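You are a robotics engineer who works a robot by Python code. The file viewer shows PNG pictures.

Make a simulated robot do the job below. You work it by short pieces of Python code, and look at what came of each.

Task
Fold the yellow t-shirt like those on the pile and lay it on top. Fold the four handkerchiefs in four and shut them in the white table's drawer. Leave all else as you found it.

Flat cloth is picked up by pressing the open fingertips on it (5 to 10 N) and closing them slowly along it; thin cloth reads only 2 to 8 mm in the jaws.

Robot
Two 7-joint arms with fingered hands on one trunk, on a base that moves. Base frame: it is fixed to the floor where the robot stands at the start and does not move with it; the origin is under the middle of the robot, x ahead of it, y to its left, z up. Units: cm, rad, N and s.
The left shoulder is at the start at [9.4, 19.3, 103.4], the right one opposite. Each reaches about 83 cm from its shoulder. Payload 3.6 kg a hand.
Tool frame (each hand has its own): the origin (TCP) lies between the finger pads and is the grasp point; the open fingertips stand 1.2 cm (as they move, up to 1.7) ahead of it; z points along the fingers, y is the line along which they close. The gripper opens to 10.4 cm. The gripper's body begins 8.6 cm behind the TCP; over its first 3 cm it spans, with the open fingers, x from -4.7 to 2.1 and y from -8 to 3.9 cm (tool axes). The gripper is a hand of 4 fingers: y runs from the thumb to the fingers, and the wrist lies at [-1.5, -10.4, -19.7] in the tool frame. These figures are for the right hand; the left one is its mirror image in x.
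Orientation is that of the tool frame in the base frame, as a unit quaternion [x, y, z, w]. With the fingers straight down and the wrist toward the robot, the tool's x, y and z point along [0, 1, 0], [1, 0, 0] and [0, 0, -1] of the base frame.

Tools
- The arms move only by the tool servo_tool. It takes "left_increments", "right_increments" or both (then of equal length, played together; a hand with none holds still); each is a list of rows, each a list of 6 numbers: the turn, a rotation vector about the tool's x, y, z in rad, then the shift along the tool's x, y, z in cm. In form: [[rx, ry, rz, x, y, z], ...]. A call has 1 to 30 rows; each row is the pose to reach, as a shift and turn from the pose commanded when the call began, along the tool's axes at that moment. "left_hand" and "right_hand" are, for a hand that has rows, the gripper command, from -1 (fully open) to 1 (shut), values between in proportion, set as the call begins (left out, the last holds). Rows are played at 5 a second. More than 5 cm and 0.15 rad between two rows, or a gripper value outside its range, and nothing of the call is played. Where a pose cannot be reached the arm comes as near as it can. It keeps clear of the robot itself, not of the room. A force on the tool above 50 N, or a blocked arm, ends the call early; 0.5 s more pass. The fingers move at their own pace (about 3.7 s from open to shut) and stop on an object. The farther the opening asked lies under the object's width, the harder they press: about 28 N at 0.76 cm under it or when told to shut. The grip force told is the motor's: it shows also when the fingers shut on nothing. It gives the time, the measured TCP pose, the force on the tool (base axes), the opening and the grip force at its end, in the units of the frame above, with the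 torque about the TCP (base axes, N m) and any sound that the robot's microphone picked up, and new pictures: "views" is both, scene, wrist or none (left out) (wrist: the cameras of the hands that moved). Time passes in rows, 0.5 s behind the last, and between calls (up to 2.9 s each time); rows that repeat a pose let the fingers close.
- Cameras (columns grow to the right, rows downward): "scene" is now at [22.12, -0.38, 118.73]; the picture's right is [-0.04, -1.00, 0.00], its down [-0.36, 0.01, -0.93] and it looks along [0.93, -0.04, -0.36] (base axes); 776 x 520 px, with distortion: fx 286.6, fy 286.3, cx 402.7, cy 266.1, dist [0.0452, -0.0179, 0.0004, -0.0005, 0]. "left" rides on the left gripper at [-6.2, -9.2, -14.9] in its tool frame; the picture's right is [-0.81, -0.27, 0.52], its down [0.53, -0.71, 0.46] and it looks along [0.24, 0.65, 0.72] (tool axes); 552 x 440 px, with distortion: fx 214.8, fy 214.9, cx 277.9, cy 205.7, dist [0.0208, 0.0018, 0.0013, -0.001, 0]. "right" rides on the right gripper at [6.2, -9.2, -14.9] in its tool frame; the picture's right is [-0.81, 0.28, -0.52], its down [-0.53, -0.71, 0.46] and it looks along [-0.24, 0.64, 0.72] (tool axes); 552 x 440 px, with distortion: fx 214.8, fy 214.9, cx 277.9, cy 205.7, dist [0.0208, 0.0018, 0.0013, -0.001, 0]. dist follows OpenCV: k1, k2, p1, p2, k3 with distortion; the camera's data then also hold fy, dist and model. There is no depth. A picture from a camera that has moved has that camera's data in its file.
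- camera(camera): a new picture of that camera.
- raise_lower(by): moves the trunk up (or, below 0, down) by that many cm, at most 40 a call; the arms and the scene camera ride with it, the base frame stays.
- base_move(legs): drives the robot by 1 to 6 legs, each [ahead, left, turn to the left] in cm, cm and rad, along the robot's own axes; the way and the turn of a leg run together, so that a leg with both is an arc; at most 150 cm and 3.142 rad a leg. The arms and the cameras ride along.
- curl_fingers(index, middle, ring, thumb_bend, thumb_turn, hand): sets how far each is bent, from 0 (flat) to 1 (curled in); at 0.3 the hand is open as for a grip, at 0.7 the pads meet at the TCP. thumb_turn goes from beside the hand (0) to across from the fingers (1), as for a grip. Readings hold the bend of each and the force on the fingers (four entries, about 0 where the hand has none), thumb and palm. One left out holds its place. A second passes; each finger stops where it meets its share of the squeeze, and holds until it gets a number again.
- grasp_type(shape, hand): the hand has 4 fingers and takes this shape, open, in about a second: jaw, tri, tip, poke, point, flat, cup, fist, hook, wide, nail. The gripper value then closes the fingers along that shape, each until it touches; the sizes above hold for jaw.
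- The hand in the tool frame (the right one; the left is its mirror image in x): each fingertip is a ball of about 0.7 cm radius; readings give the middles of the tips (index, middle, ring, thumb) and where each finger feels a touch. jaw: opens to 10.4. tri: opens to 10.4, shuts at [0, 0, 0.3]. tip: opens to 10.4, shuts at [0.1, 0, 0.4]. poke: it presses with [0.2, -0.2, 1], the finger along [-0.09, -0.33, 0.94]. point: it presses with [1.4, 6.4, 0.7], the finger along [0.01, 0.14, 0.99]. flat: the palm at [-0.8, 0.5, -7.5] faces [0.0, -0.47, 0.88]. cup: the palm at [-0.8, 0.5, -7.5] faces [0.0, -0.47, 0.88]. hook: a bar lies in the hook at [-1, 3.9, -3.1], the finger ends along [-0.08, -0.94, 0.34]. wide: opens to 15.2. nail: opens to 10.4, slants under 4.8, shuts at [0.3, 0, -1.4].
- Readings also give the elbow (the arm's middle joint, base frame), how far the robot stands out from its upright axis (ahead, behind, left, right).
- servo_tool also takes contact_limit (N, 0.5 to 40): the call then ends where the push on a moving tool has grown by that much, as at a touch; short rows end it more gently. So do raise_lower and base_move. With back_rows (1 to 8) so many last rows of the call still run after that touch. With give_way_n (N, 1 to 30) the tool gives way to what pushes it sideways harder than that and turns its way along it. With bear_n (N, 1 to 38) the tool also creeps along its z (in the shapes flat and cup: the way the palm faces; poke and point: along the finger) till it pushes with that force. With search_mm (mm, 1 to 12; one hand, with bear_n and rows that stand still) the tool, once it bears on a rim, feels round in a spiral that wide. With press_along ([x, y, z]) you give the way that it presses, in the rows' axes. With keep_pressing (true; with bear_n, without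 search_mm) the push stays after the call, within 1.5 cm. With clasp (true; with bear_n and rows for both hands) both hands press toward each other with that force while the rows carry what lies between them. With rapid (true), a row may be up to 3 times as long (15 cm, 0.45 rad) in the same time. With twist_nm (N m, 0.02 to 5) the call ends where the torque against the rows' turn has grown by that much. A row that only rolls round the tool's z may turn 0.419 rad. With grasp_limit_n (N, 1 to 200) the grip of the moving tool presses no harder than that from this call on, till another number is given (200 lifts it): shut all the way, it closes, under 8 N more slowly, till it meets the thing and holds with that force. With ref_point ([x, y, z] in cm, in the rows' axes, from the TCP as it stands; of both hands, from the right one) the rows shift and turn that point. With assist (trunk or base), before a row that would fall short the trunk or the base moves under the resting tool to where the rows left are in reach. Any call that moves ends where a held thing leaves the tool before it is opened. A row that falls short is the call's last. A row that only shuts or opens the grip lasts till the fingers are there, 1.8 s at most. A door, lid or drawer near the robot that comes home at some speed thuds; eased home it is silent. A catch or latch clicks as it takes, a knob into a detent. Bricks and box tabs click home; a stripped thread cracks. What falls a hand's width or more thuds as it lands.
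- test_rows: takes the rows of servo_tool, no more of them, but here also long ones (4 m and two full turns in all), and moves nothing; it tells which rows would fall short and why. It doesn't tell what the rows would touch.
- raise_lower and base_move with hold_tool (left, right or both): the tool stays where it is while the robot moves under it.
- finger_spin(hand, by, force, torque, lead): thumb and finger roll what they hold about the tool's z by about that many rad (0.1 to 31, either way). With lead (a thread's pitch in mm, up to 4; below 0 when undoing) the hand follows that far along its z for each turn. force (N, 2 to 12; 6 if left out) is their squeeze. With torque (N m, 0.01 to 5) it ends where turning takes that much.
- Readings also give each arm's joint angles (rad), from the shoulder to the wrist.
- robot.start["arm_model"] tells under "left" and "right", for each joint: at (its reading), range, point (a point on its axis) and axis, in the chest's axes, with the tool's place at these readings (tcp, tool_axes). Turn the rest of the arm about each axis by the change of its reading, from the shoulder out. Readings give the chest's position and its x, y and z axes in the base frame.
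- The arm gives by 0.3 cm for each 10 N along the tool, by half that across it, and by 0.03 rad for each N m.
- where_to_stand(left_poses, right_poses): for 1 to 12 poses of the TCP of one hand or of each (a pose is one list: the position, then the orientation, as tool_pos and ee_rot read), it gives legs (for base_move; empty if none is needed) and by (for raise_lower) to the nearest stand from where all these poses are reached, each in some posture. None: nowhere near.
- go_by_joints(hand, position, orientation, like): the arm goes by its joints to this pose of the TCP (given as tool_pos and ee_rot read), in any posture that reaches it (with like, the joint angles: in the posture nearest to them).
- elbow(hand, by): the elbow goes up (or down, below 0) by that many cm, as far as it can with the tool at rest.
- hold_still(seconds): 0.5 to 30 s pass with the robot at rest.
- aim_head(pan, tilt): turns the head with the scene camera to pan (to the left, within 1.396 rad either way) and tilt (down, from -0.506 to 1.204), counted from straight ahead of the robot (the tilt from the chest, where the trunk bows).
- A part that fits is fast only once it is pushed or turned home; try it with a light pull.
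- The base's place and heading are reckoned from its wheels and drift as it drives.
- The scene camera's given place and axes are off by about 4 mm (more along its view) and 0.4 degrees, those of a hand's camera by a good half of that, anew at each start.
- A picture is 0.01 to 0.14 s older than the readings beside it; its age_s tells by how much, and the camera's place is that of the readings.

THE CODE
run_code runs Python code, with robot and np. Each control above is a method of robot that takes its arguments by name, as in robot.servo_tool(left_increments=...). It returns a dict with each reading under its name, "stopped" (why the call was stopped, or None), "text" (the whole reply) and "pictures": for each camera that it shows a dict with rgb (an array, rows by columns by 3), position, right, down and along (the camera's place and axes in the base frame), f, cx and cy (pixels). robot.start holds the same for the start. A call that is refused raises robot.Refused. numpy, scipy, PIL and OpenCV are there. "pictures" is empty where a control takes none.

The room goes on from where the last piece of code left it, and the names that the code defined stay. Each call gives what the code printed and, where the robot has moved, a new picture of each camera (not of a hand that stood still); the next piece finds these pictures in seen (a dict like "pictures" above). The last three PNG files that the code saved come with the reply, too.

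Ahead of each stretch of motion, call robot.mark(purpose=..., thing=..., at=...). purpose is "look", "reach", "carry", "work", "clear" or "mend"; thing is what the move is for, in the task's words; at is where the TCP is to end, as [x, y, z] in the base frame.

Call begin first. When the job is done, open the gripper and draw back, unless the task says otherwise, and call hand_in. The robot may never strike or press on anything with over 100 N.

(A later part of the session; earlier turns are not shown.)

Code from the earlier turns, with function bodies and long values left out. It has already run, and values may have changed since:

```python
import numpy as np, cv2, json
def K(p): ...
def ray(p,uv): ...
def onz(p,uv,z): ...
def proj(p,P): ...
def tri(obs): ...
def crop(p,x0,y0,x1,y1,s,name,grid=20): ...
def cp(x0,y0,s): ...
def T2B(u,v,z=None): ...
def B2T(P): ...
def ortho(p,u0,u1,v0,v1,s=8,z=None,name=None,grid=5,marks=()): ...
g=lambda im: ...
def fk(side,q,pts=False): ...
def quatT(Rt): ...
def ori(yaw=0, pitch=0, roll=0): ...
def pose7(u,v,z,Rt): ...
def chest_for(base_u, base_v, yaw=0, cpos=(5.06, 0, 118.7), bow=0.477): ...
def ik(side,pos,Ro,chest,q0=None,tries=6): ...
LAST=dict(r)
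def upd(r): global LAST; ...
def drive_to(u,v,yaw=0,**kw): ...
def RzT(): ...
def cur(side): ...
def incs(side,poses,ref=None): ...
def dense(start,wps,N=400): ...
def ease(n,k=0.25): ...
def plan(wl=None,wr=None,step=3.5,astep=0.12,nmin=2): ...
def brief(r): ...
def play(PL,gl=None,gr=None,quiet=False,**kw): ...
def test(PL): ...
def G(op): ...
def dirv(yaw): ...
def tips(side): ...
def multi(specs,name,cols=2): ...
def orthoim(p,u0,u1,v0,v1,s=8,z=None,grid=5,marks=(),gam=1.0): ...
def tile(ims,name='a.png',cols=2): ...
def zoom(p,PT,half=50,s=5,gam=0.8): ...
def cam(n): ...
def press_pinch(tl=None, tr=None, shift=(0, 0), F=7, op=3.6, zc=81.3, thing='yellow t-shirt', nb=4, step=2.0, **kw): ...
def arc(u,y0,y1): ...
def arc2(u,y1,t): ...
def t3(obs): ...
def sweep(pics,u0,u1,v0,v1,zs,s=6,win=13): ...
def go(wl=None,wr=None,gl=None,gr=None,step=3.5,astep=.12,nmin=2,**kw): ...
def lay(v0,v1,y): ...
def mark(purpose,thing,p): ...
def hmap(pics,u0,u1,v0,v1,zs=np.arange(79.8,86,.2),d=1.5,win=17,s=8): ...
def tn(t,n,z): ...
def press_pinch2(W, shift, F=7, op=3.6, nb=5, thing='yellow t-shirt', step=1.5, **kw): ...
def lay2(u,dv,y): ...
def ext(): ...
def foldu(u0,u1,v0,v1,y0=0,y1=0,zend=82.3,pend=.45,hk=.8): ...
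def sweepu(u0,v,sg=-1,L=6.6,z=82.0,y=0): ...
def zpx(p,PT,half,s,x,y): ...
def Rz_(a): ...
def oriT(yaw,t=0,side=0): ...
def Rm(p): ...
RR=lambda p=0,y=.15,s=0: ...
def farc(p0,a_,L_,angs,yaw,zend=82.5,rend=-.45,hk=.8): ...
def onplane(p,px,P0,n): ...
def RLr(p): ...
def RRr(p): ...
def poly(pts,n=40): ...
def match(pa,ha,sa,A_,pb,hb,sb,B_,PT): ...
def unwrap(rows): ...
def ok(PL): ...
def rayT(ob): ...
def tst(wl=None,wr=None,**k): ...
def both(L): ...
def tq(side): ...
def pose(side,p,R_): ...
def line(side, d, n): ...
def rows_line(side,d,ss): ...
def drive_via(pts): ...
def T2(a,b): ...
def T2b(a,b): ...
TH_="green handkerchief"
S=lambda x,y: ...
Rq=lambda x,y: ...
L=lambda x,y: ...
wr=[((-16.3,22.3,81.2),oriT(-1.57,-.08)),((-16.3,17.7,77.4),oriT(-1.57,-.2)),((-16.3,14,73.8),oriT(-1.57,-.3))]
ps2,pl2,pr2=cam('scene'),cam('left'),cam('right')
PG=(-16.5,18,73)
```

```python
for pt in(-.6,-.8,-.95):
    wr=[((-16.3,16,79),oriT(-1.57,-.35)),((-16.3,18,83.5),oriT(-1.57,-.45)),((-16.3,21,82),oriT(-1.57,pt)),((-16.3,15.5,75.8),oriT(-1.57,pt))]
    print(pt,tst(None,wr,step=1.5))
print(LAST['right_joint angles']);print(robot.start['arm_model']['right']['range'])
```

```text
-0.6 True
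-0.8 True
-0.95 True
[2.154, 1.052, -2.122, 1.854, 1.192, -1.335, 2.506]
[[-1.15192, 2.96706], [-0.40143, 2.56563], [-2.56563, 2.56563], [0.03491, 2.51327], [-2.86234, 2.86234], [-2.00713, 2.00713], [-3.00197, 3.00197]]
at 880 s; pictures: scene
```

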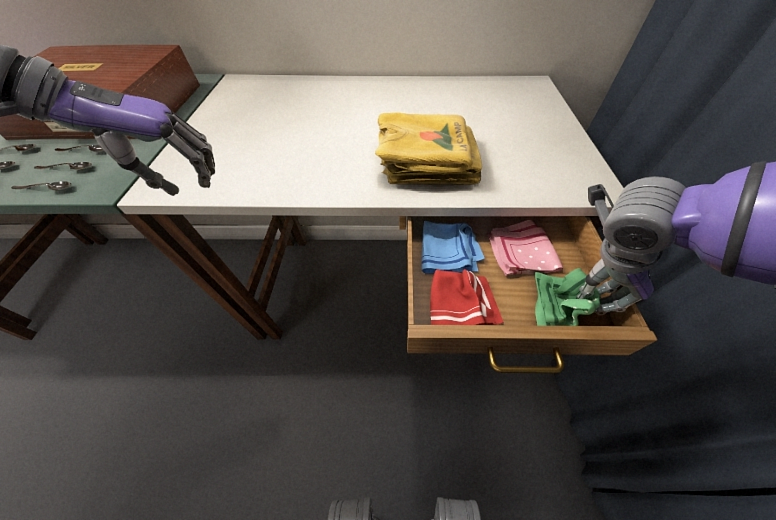

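```python
print(cur('right')); print(cur('left')); print(ext())
```

```text
(array([-16.28,  14.24,  73.89]), array([[ 1.  , -0.  ,  0.  ],
       [-0.  , -0.96,  0.29],
       [-0.  , -0.29, -0.96]]))
(array([-8.65, 79.22, 92.98]), array([[ 0.93,  0.36,  0.04],
       [ 0.36, -0.93, -0.09],
       [ 0.  ,  0.1 , -0.99]]))
-6.7
at 880 s; pictures: none, as the robot has not moved
```

```python
ps=cam('scene');pr=cam('right')
tile([ps['rgb'],cv2.resize(pr['rgb'],None,fx=1.5,fy=1.5,interpolation=cv2.INTER_CUBIC)],'a.png',2)
tile([zoom(ps,(-12,25,72),110,4)],'b.png',1)
print(tips('right')); print(LAST['text'])
```

```text
[[-15.82  13.19  73.24]
 [-17.54  13.31  72.99]
 [-18.99  14.1   74.09]
 [-16.48  14.28  73.86]]
time: 879.7
left_tool_pos: [67.12, 67.12, 92.98]
left_ee_rot: [0.955, 0.293, 0.015, 0.048]
left_wrist_force: [0.5, -0.7, -0.8]
left_torque: [0.04, 0.04, -0.01]
left_opening: 2.97
left_gripper_force: 0.0
left_shape: jaw
left_bend: [0.59, 0.59, 0.59, 0.59, 1.0]
left_finger forces: [0.0, 0.0, 0.0, 0.0, 0.1, 0.0]
left_fingertips: [[-0.64, 2.19, 0.39], [1.11, 2.23, 0.36], [2.79, 2.19, -0.04], [-0.09, -2.25, 0.26]]
left_joint angles: [1.756, 1.136, -1.019, 1.377, 2.018, -1.354, -1.047]
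left_elbow: [33.2, 73.7, 107.1]
right_tool_pos: [74.24, 2.08, 73.89]
right_ee_rot: [0.983, 0.11, -0.017, -0.148]
right_wrist_force: [-2.0, 5.6, 2.5]
right_torque: [-0.29, -0.11, -0.08]
right_opening: 0.03
right_gripper_force: 28.3
right_shape: jaw
right_bend: [0.66, 0.65, 0.72, 0.7, 1.0]
right_finger forces: [0.0, 6.8, 0.0, 0.0, 0.0, 0.0]
right_fingertips: [[0.47, 1.19, 0.31], [-1.25, 1.16, 0.59], [-2.71, 0.08, -0.23], [-0.2, -0.03, 0.04]]
right_touch: [-, [-1.09, 4.56, -4.39], -, -]
right_joint angles: [2.154, 1.052, -2.122, 1.854, 1.192, -1.335, 2.506]
right_elbow: [57.5, -14.8, 110.2]
right joints allow a turn about the tool's z of: [1.571, -1.571]
trunk travel left (down, up): [-34.5, 19.1]
robot x, y, heading: [21.95, 22.97, 0.236]
stands out: [60.0, 28.0, 56.0, 53.0]
chest position: [28.02, 24.62, 112.32]
chest axes: [[0.8251, 0.2, -0.5284], [-0.236, 0.9718, -0.0007], [0.5133, 0.1253, 0.849]]
head pan, tilt: [0.0, 0.951]
stops so far: 2, the hardest at 61 N
at 880 s; pictures: a.png, b.png
```

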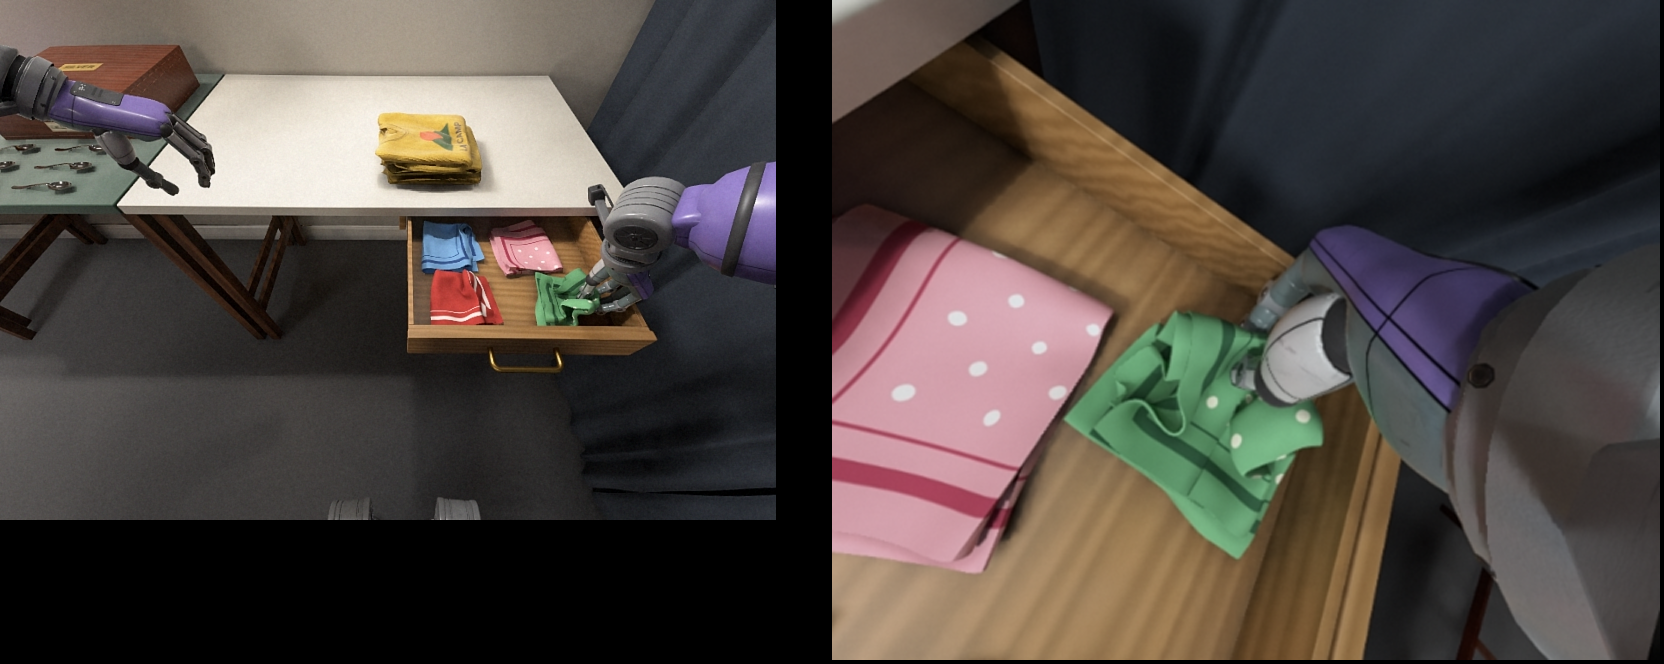

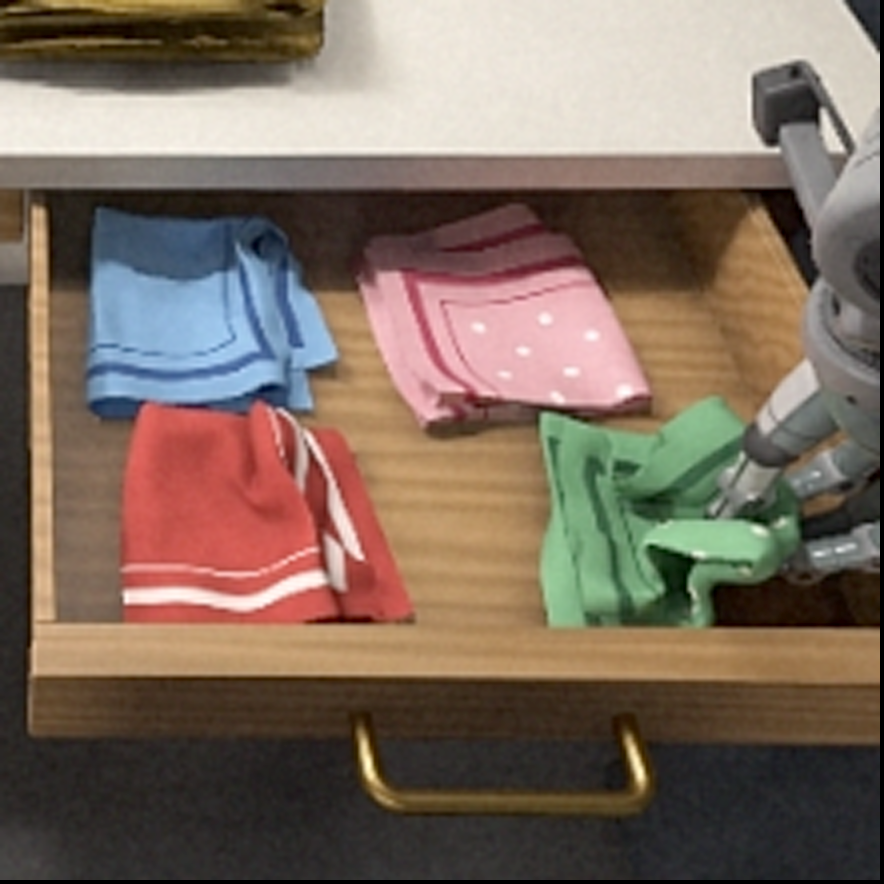

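```python
MEND=True
mark('carry',TH_,(-16.3,17,83.5))
r=go(wr=[((-16.3,15.5,78),oriT(-1.57,-0.3)),((-16.3,16.5,83.5),oriT(-1.57,-0.35))],step=2.0)
print(ext())
ps=cam('scene');pr=cam('right')
tile([zoom(ps,(-12,22,76),110,4),cv2.resize(pr['rgb'],None,fx=1.8,fy=1.8,interpolation=cv2.INTER_CUBIC)],'a.png',2)
```

```text
t 881.6 stopped: None 
  l [-8.61 79.11 92.99] yaw -1.20 z [ 0.04 -0.09 -0.99] F [0.3, -0.7, -0.8] open 2.97 grip 0.1 ff [0.1, 0.0, 0.1, 0.0, 0.0, 0.0] elb [-40.  93. 107.]
  r [-16.44  16.24  83.36] yaw -1.57 z [-0.    0.35 -0.94] F [-0.2, -0.1, -0.7] open 0.03 grip 28.5 ff [0.1, 0.0, 0.1, 0.0, 0.0, 0.1] elb [-38.   0. 113.]
  > right joints allow a turn about the tool's z of: [1.222, -1.571]
  > stops so far: 2, the hardest at 61 N
-7.7
at 882 s; pictures: scene, right, a.png
```

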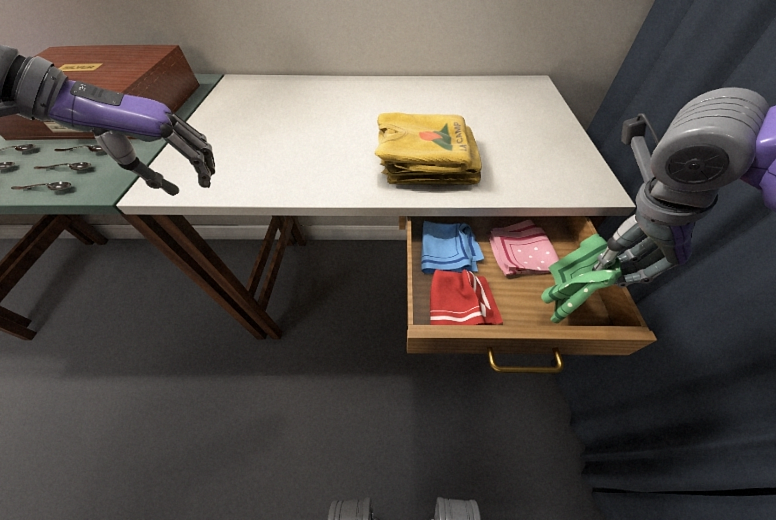

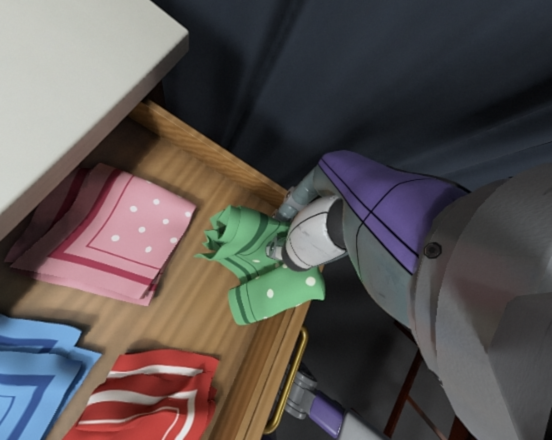

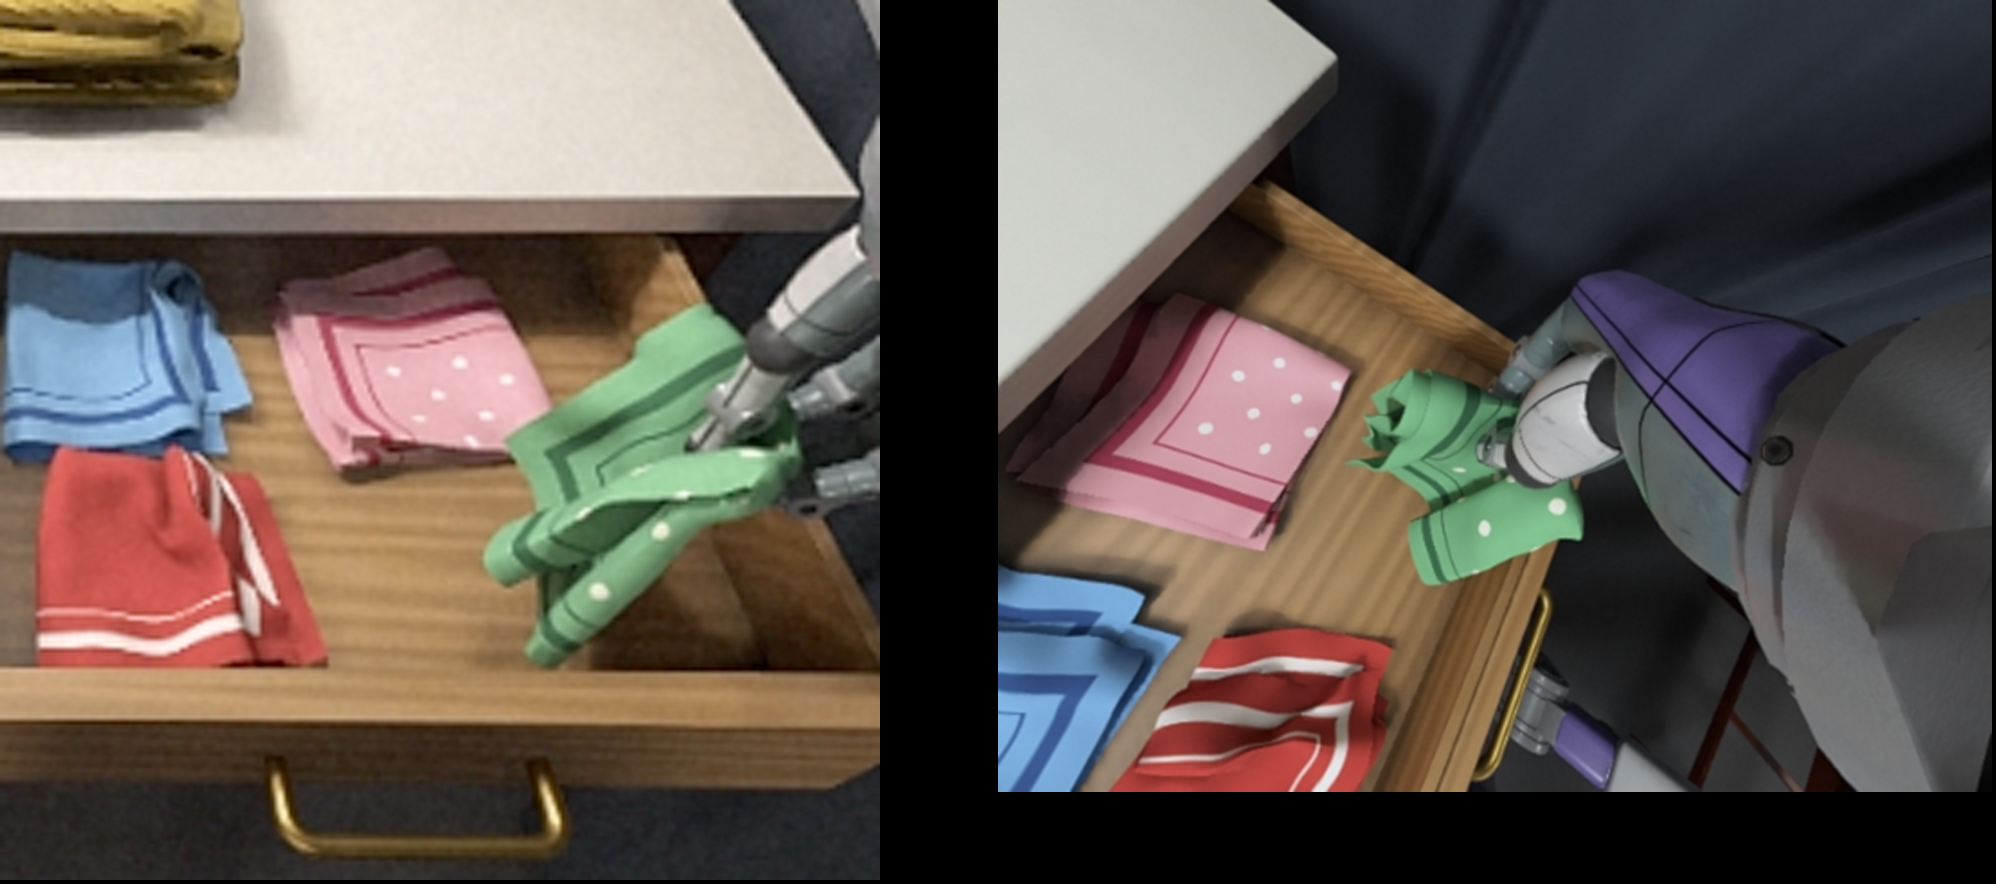

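```python
mark('carry',TH_,(-16.3,19,82))
r=drive_to(-62.5,54.3,0,hold_tool='right');brief(r);print(ext())
r=go(wr=[((-16.3,18.8,82),oriT(-1.57,-0.75))],step=2.0,astep=0.1)
print(ext())
ps=cam('scene');pr=cam('right')
tile([zoom(ps,(-12,22,76),110,4),cv2.resize(pr['rgb'],None,fx=1.8,fy=1.8,interpolation=cv2.INTER_CUBIC)],'a.png',2)
```

```text
base [-62.2   54.11] 0.001 None
t 884.1 stopped: None 
  l [-8.24 86.58 92.95] yaw -1.21 z [ 0.04 -0.09 -0.99] F [0.5, -0.2, -0.6] open 2.97 grip 0.1 ff [0.0, 0.1, 0.1, 0.0, 0.1, 0.0] elb [-40. 101. 107.]
  r [-16.4   16.22  83.41] yaw -1.57 z [-0.    0.35 -0.94] F [-0.2, -0.2, -1.1] open 0.03 grip 27.9 ff [0.1, 0.0, 0.1, 0.0, 0.0, 0.0] elb [-43.   6. 112.]
  > stops so far: 2, the hardest at 61 N
-0.9
t 885.7 stopped: None 
  l [-8.25 86.45 92.99] yaw -1.21 z [ 0.04 -0.09 -0.99] F [0.5, -0.6, -0.7] open 2.97 grip 0.0 ff [0.0, 0.0, 0.0, 0.1, 0.0, 0.0] elb [-40. 101. 107.]
  r [-16.31  18.65  82.02] yaw -1.57 z [-0.    0.68 -0.73] F [-0.4, -0.3, -1.1] open 0.03 grip 28.1 ff [0.0, 0.1, 0.1, 0.0, 0.0, 0.0] elb [-45.   5. 111.]
  > right joints allow a turn about the tool's z of: [1.571, -1.222]
  > stops so far: 2, the hardest at 61 N
-0.9
at 886 s; pictures: scene, right, left, a.png
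```

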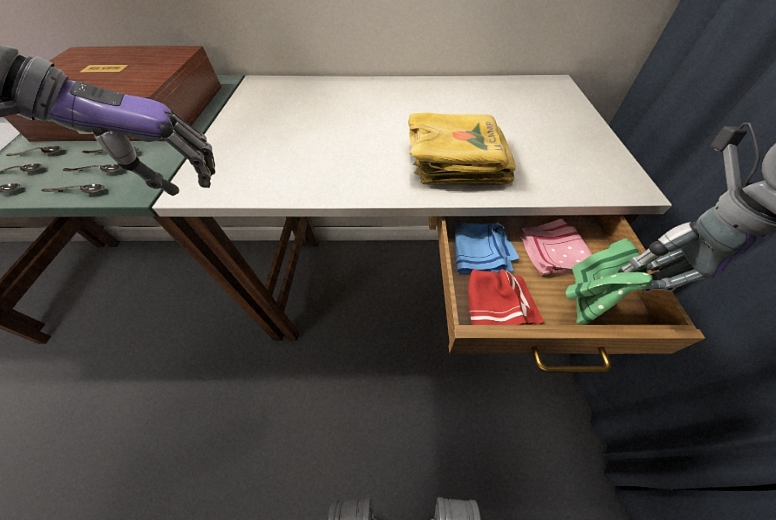

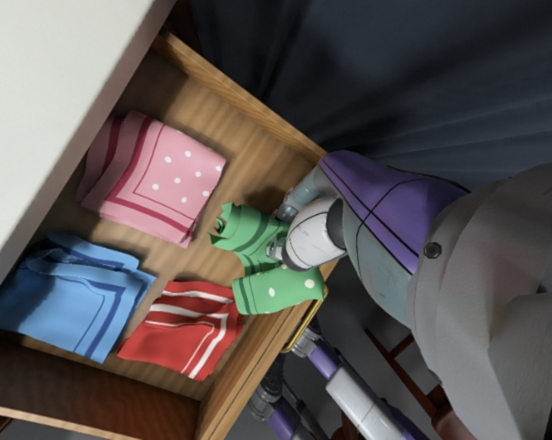

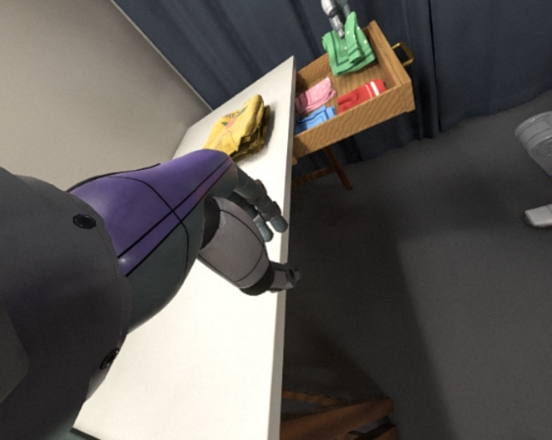

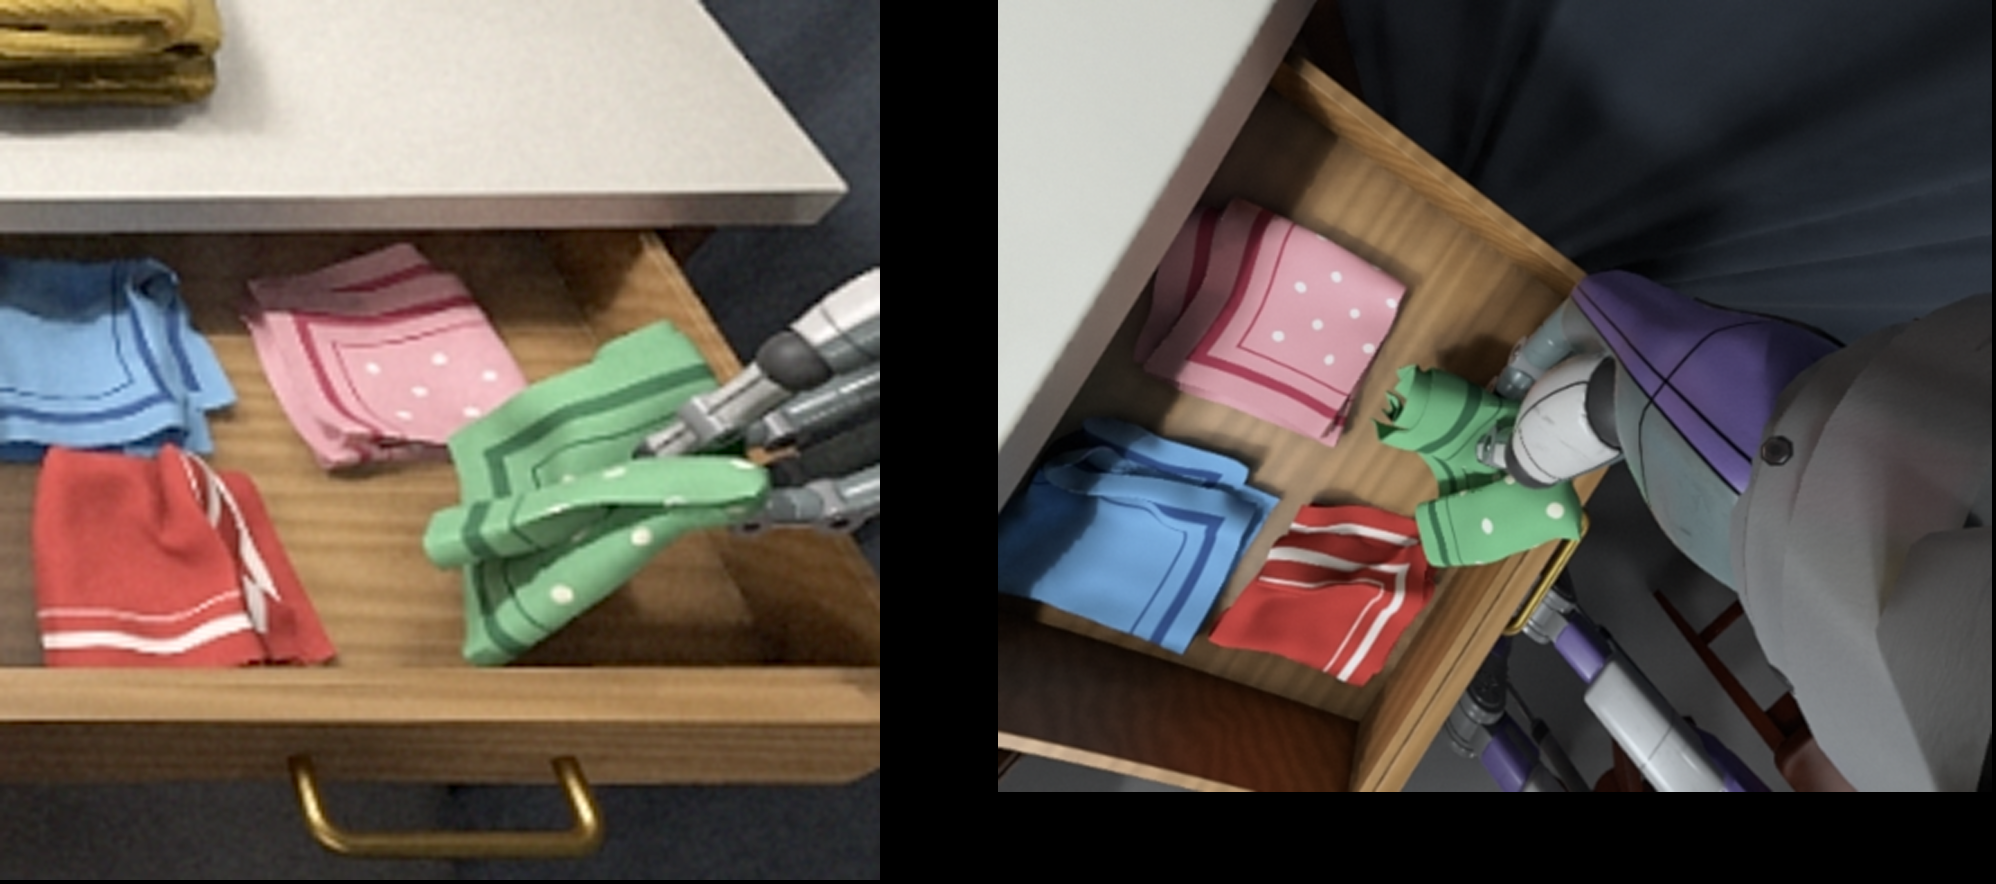

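```python
pl=cam('left');ps=cam('scene')
PT=(-16,23,77)
tile([zoom(ps,PT,55,8),zoom(pl,PT,55,8)],'a.png',2)
```

```text
at 887 s; pictures: a.png
```

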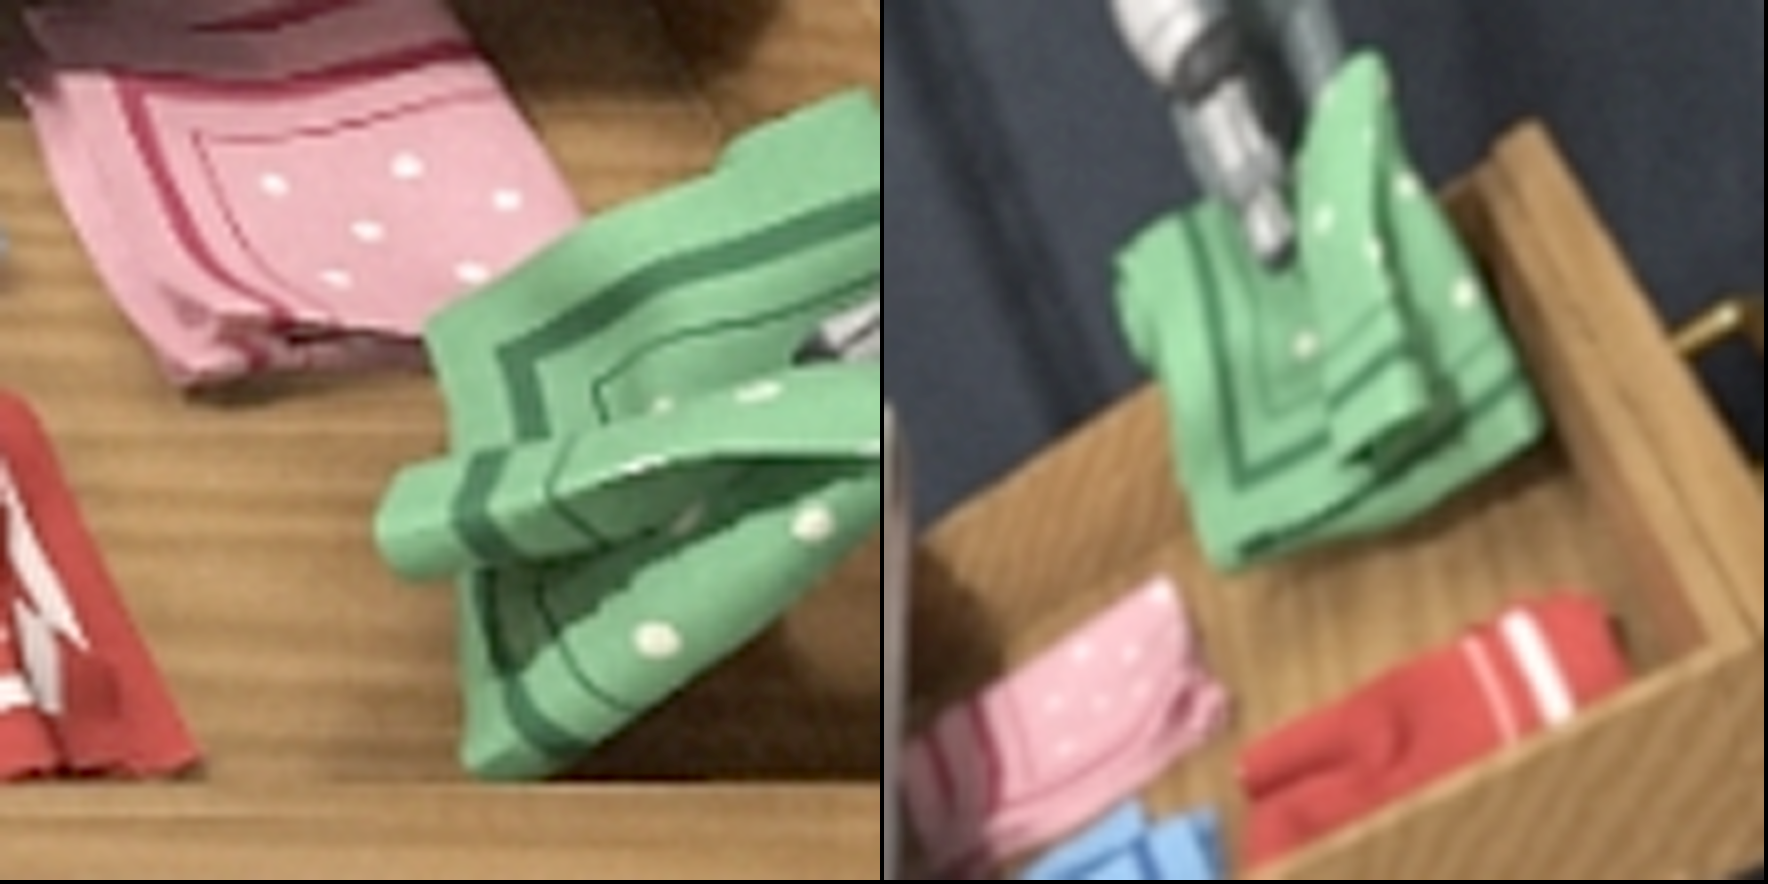

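```python
for a,b in [((425,320),(338,570)),((472,772),(654,432)),((385,545),(538,402)),((795,357),(395,268)),((860,92),(236,255))]:
    print(t3([zpx(ps,PT,55,8,*a),zpx(pl,PT,55,8,*b)]))
```

```text
(array([-10.91,  20.75,  74.47]), [0.3, 0.3])
(array([-22.31,  23.14,  73.75]), [0.1, 0.1])
(array([-19.06,  25.94,  78.  ]), [0.01, 0.01])
(array([-16.21,  17.99,  81.28]), [0.12, 0.12])
(array([-11.42,  16.36,  84.18]), [0.06, 0.06])
at 887 s; pictures: none, as the robot has not moved
```

```python
mark('carry',TH_,(-16,17,75.3))
R1=oriT(-1.57,-0.78)
r=go(wr=[((-16.0,21.6,80.6),R1),((-16.0,21.2,78.6),R1),((-16.0,19.0,76.6),R1),((-16.0,17.0,75.3),R1)],step=1.2,contact_limit=6)
print(ext())
pl=cam('left');ps=cam('scene');pr=cam('right')
PT=(-16,20,74)
tile([zoom(ps,PT,55,8),zoom(pl,PT,55,8)],'a.png',2)
```

```text
t 891.3 stopped: None 
  l [-8.24 86.44 92.99] yaw -1.21 z [ 0.04 -0.09 -0.99] F [0.6, -0.6, -0.7] open 2.97 grip 0.1 ff [0.1, 0.0, 0.1, 0.1, 0.0, 0.0] elb [-40. 101. 107.]
  r [-16.01  17.09  75.29] yaw -1.57 z [ 0.    0.71 -0.71] F [-0.3, -0.1, -1.0] open 0.03 grip 28.1 ff [0.0, 0.0, 0.1, 0.0, 0.1, 0.0] elb [-43.   6. 110.]
  > right joints allow a turn about the tool's z of: [1.396, -0.873]
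  > stops so far: 2, the hardest at 61 N
-0.9
at 891 s; pictures: scene, right, a.png
```

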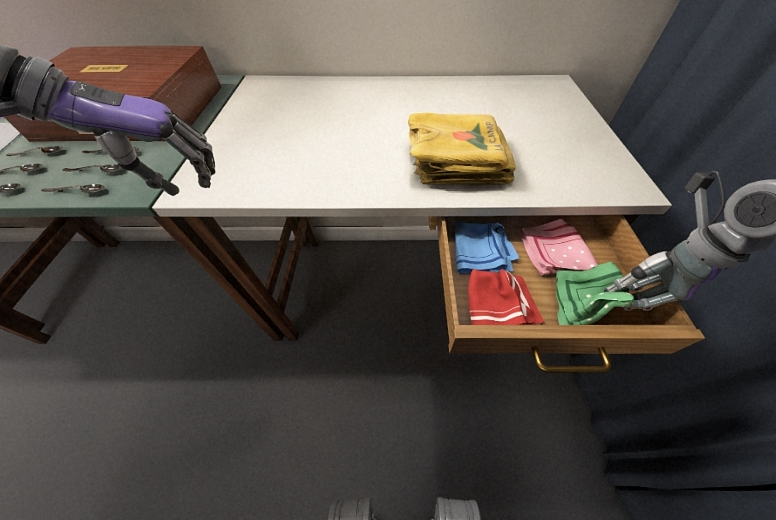

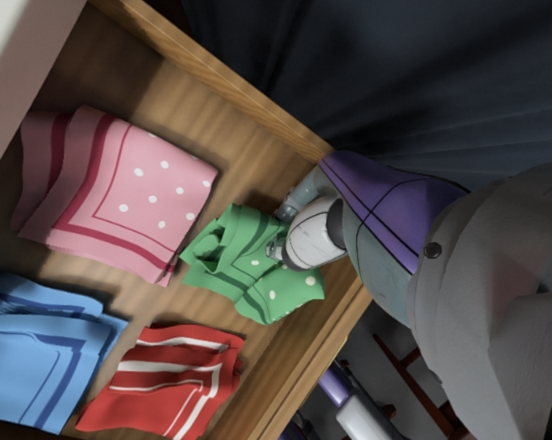

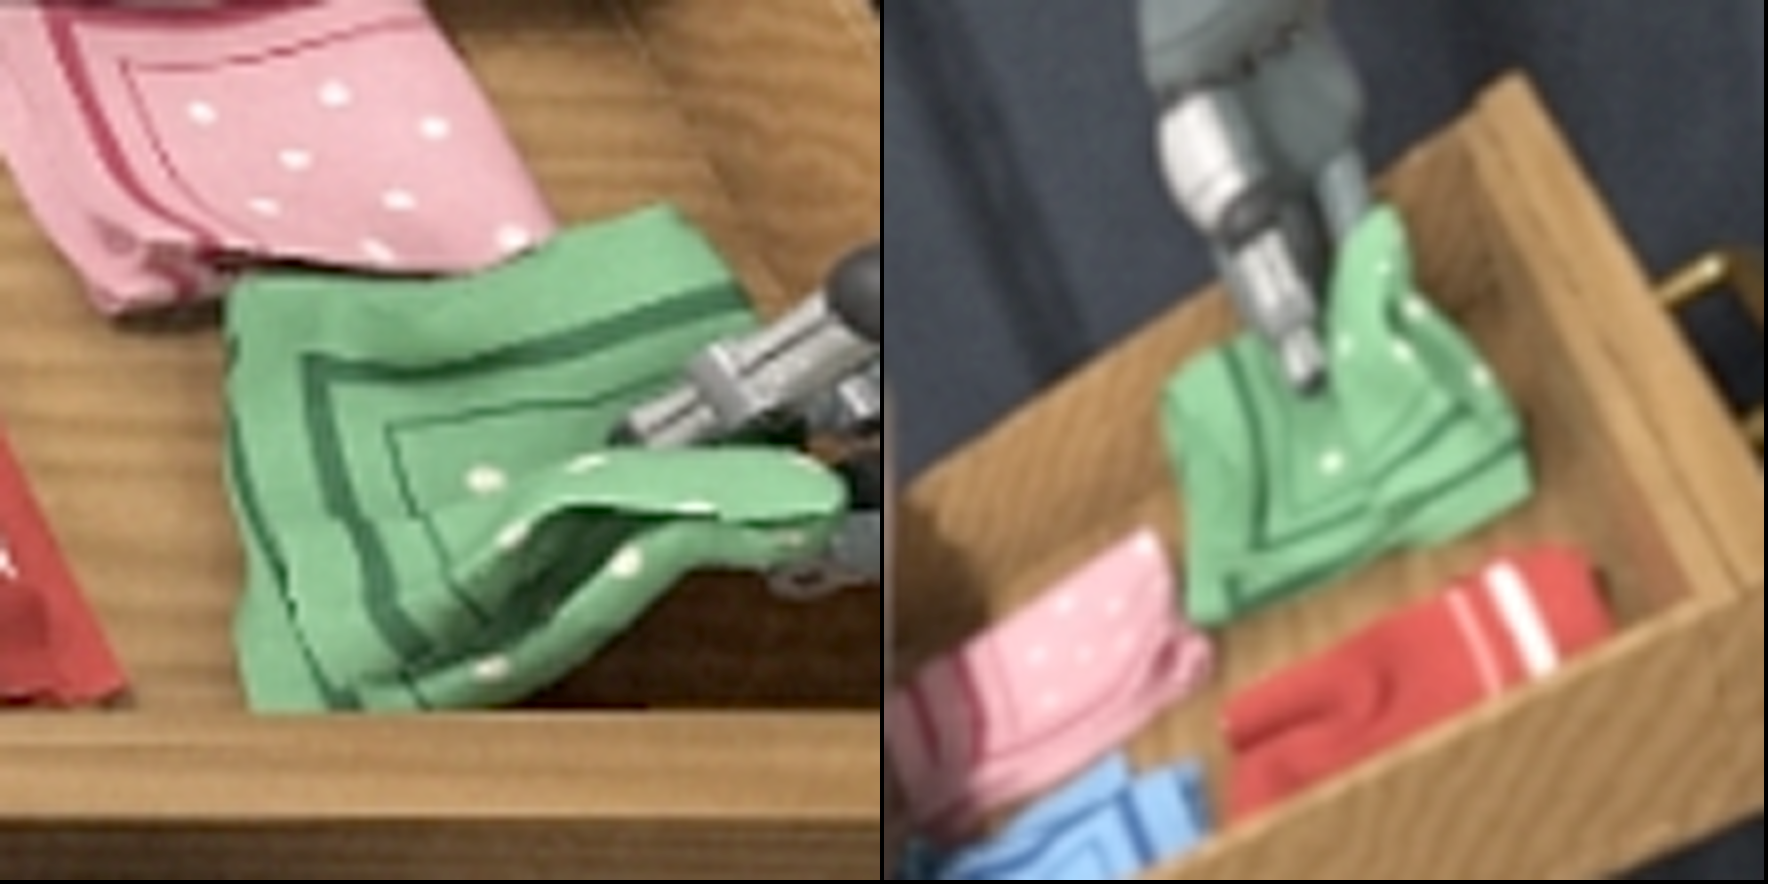

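```python
mark('clear',TH_,(-16,14,80))
p,R_=cur('right')
rows=[[0,0,0,0,-0.6*t,0] for t in (0.2,0.5,0.8,1,1)]
r=upd(robot.servo_tool(right_increments=rows,right_hand=G(3.2),contact_limit=8));brief(r)
pl=cam('left');ps=cam('scene');pr=cam('right')
PT=(-16,20,74)
tile([zoom(ps,PT,55,8),zoom(pl,PT,55,8)],'a.png',2)
```

```text
t 892.6 stopped: None 
  l [-8.25 86.46 92.99] yaw -1.21 z [ 0.04 -0.09 -0.99] F [0.4, -0.6, -0.7] open 2.97 grip 0.3 ff [0.1, 0.0, 0.1, 0.0, 0.1, 0.0] elb [-40. 101. 107.]
  r [-16.01  17.46  75.7 ] yaw -1.57 z [ 0.    0.71 -0.71] F [-0.2, -0.2, -1.1] open 3.39 grip 0.0 ff [0.0, 0.1, 0.0, 0.0, 0.0, 0.1] elb [-43.   6. 110.]
  > right joints allow a turn about the tool's z of: [1.396, -0.873]
  > stops so far: 2, the hardest at 61 N
at 893 s; pictures: scene, right, a.png
```

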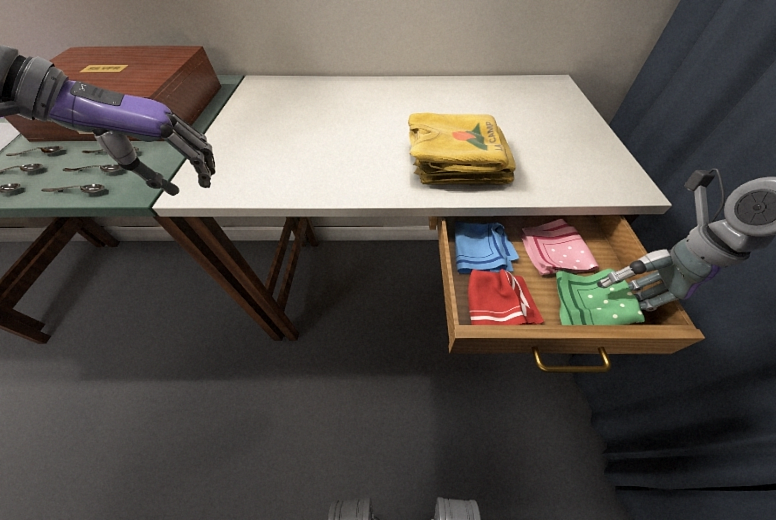

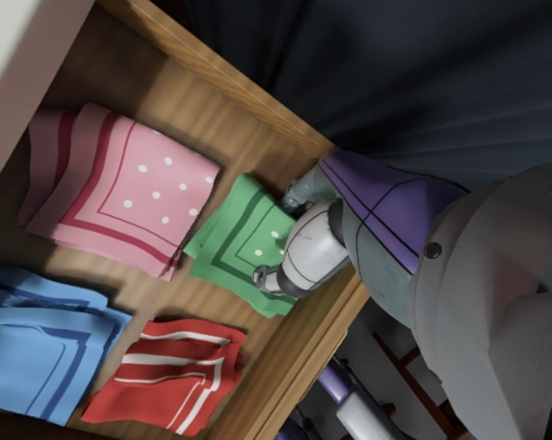

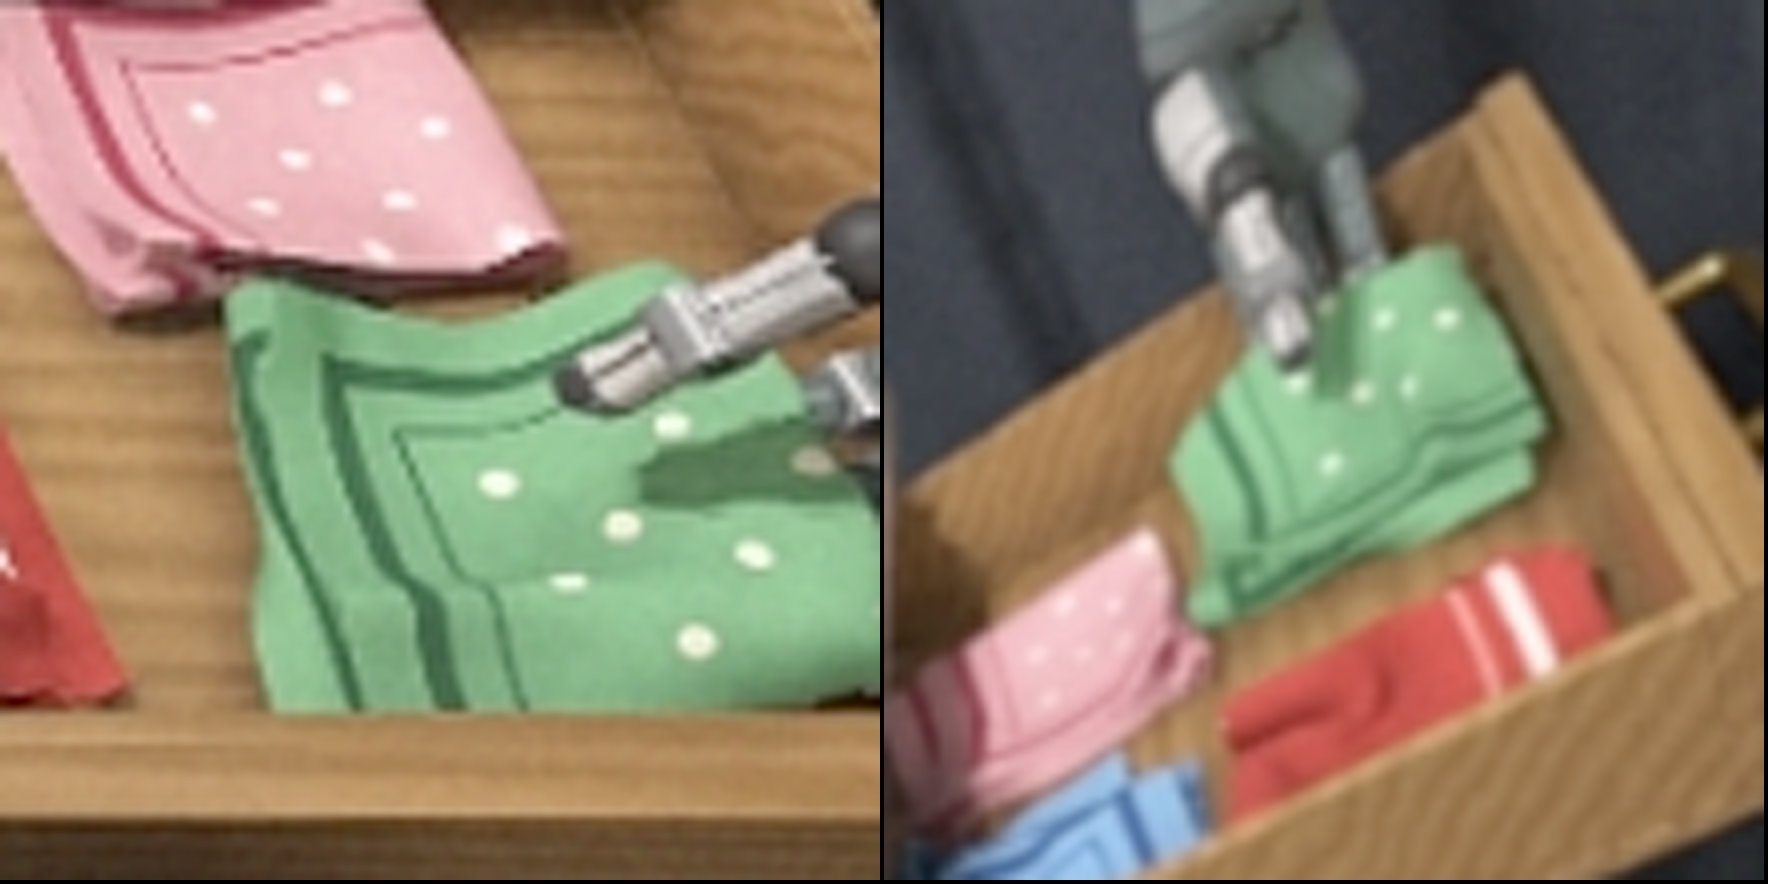

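```python
MEND=False
mark('clear',TH_,(-18,13.5,85))
r=go(wr=[((-16.0,14.6,78.2),R1),((-16.0,12.8,80.6),R1),((-18,13.0,85),oriT(-1.45,-0.6))],step=2.0)
print(ext())
pl=cam('left');ps=cam('scene');pr=cam('right')
PT=(-12,26,72)
tile([zoom(ps,PT,110,4),zoom(pl,PT,73,6)],'a.png',2)
tile([orthoim(ps,-26,4,5,48,20,z=72)],'b.png',1)
```

```text
t 895.0 stopped: None 
  l [-8.24 86.44 92.98] yaw -1.21 z [ 0.04 -0.09 -0.99] F [0.6, -0.6, -0.8] open 2.97 grip 0.0 ff [0.0, 0.0, 0.0, 0.0, 0.1, 0.0] elb [-40. 101. 107.]
  r [-17.94  12.99  85.01] yaw -1.44 z [-0.07  0.56 -0.83] F [-0.2, -0.3, -0.9] open 3.36 grip 0.1 ff [0.1, 0.0, 0.0, 0.0, 0.1, 0.1] elb [-47.   5. 111.]
  > right joints allow a turn about the tool's z of: [1.571, -1.92]
  > stops so far: 2, the hardest at 61 N
-1.9
at 895 s; pictures: scene, right, a.png, b.png
```

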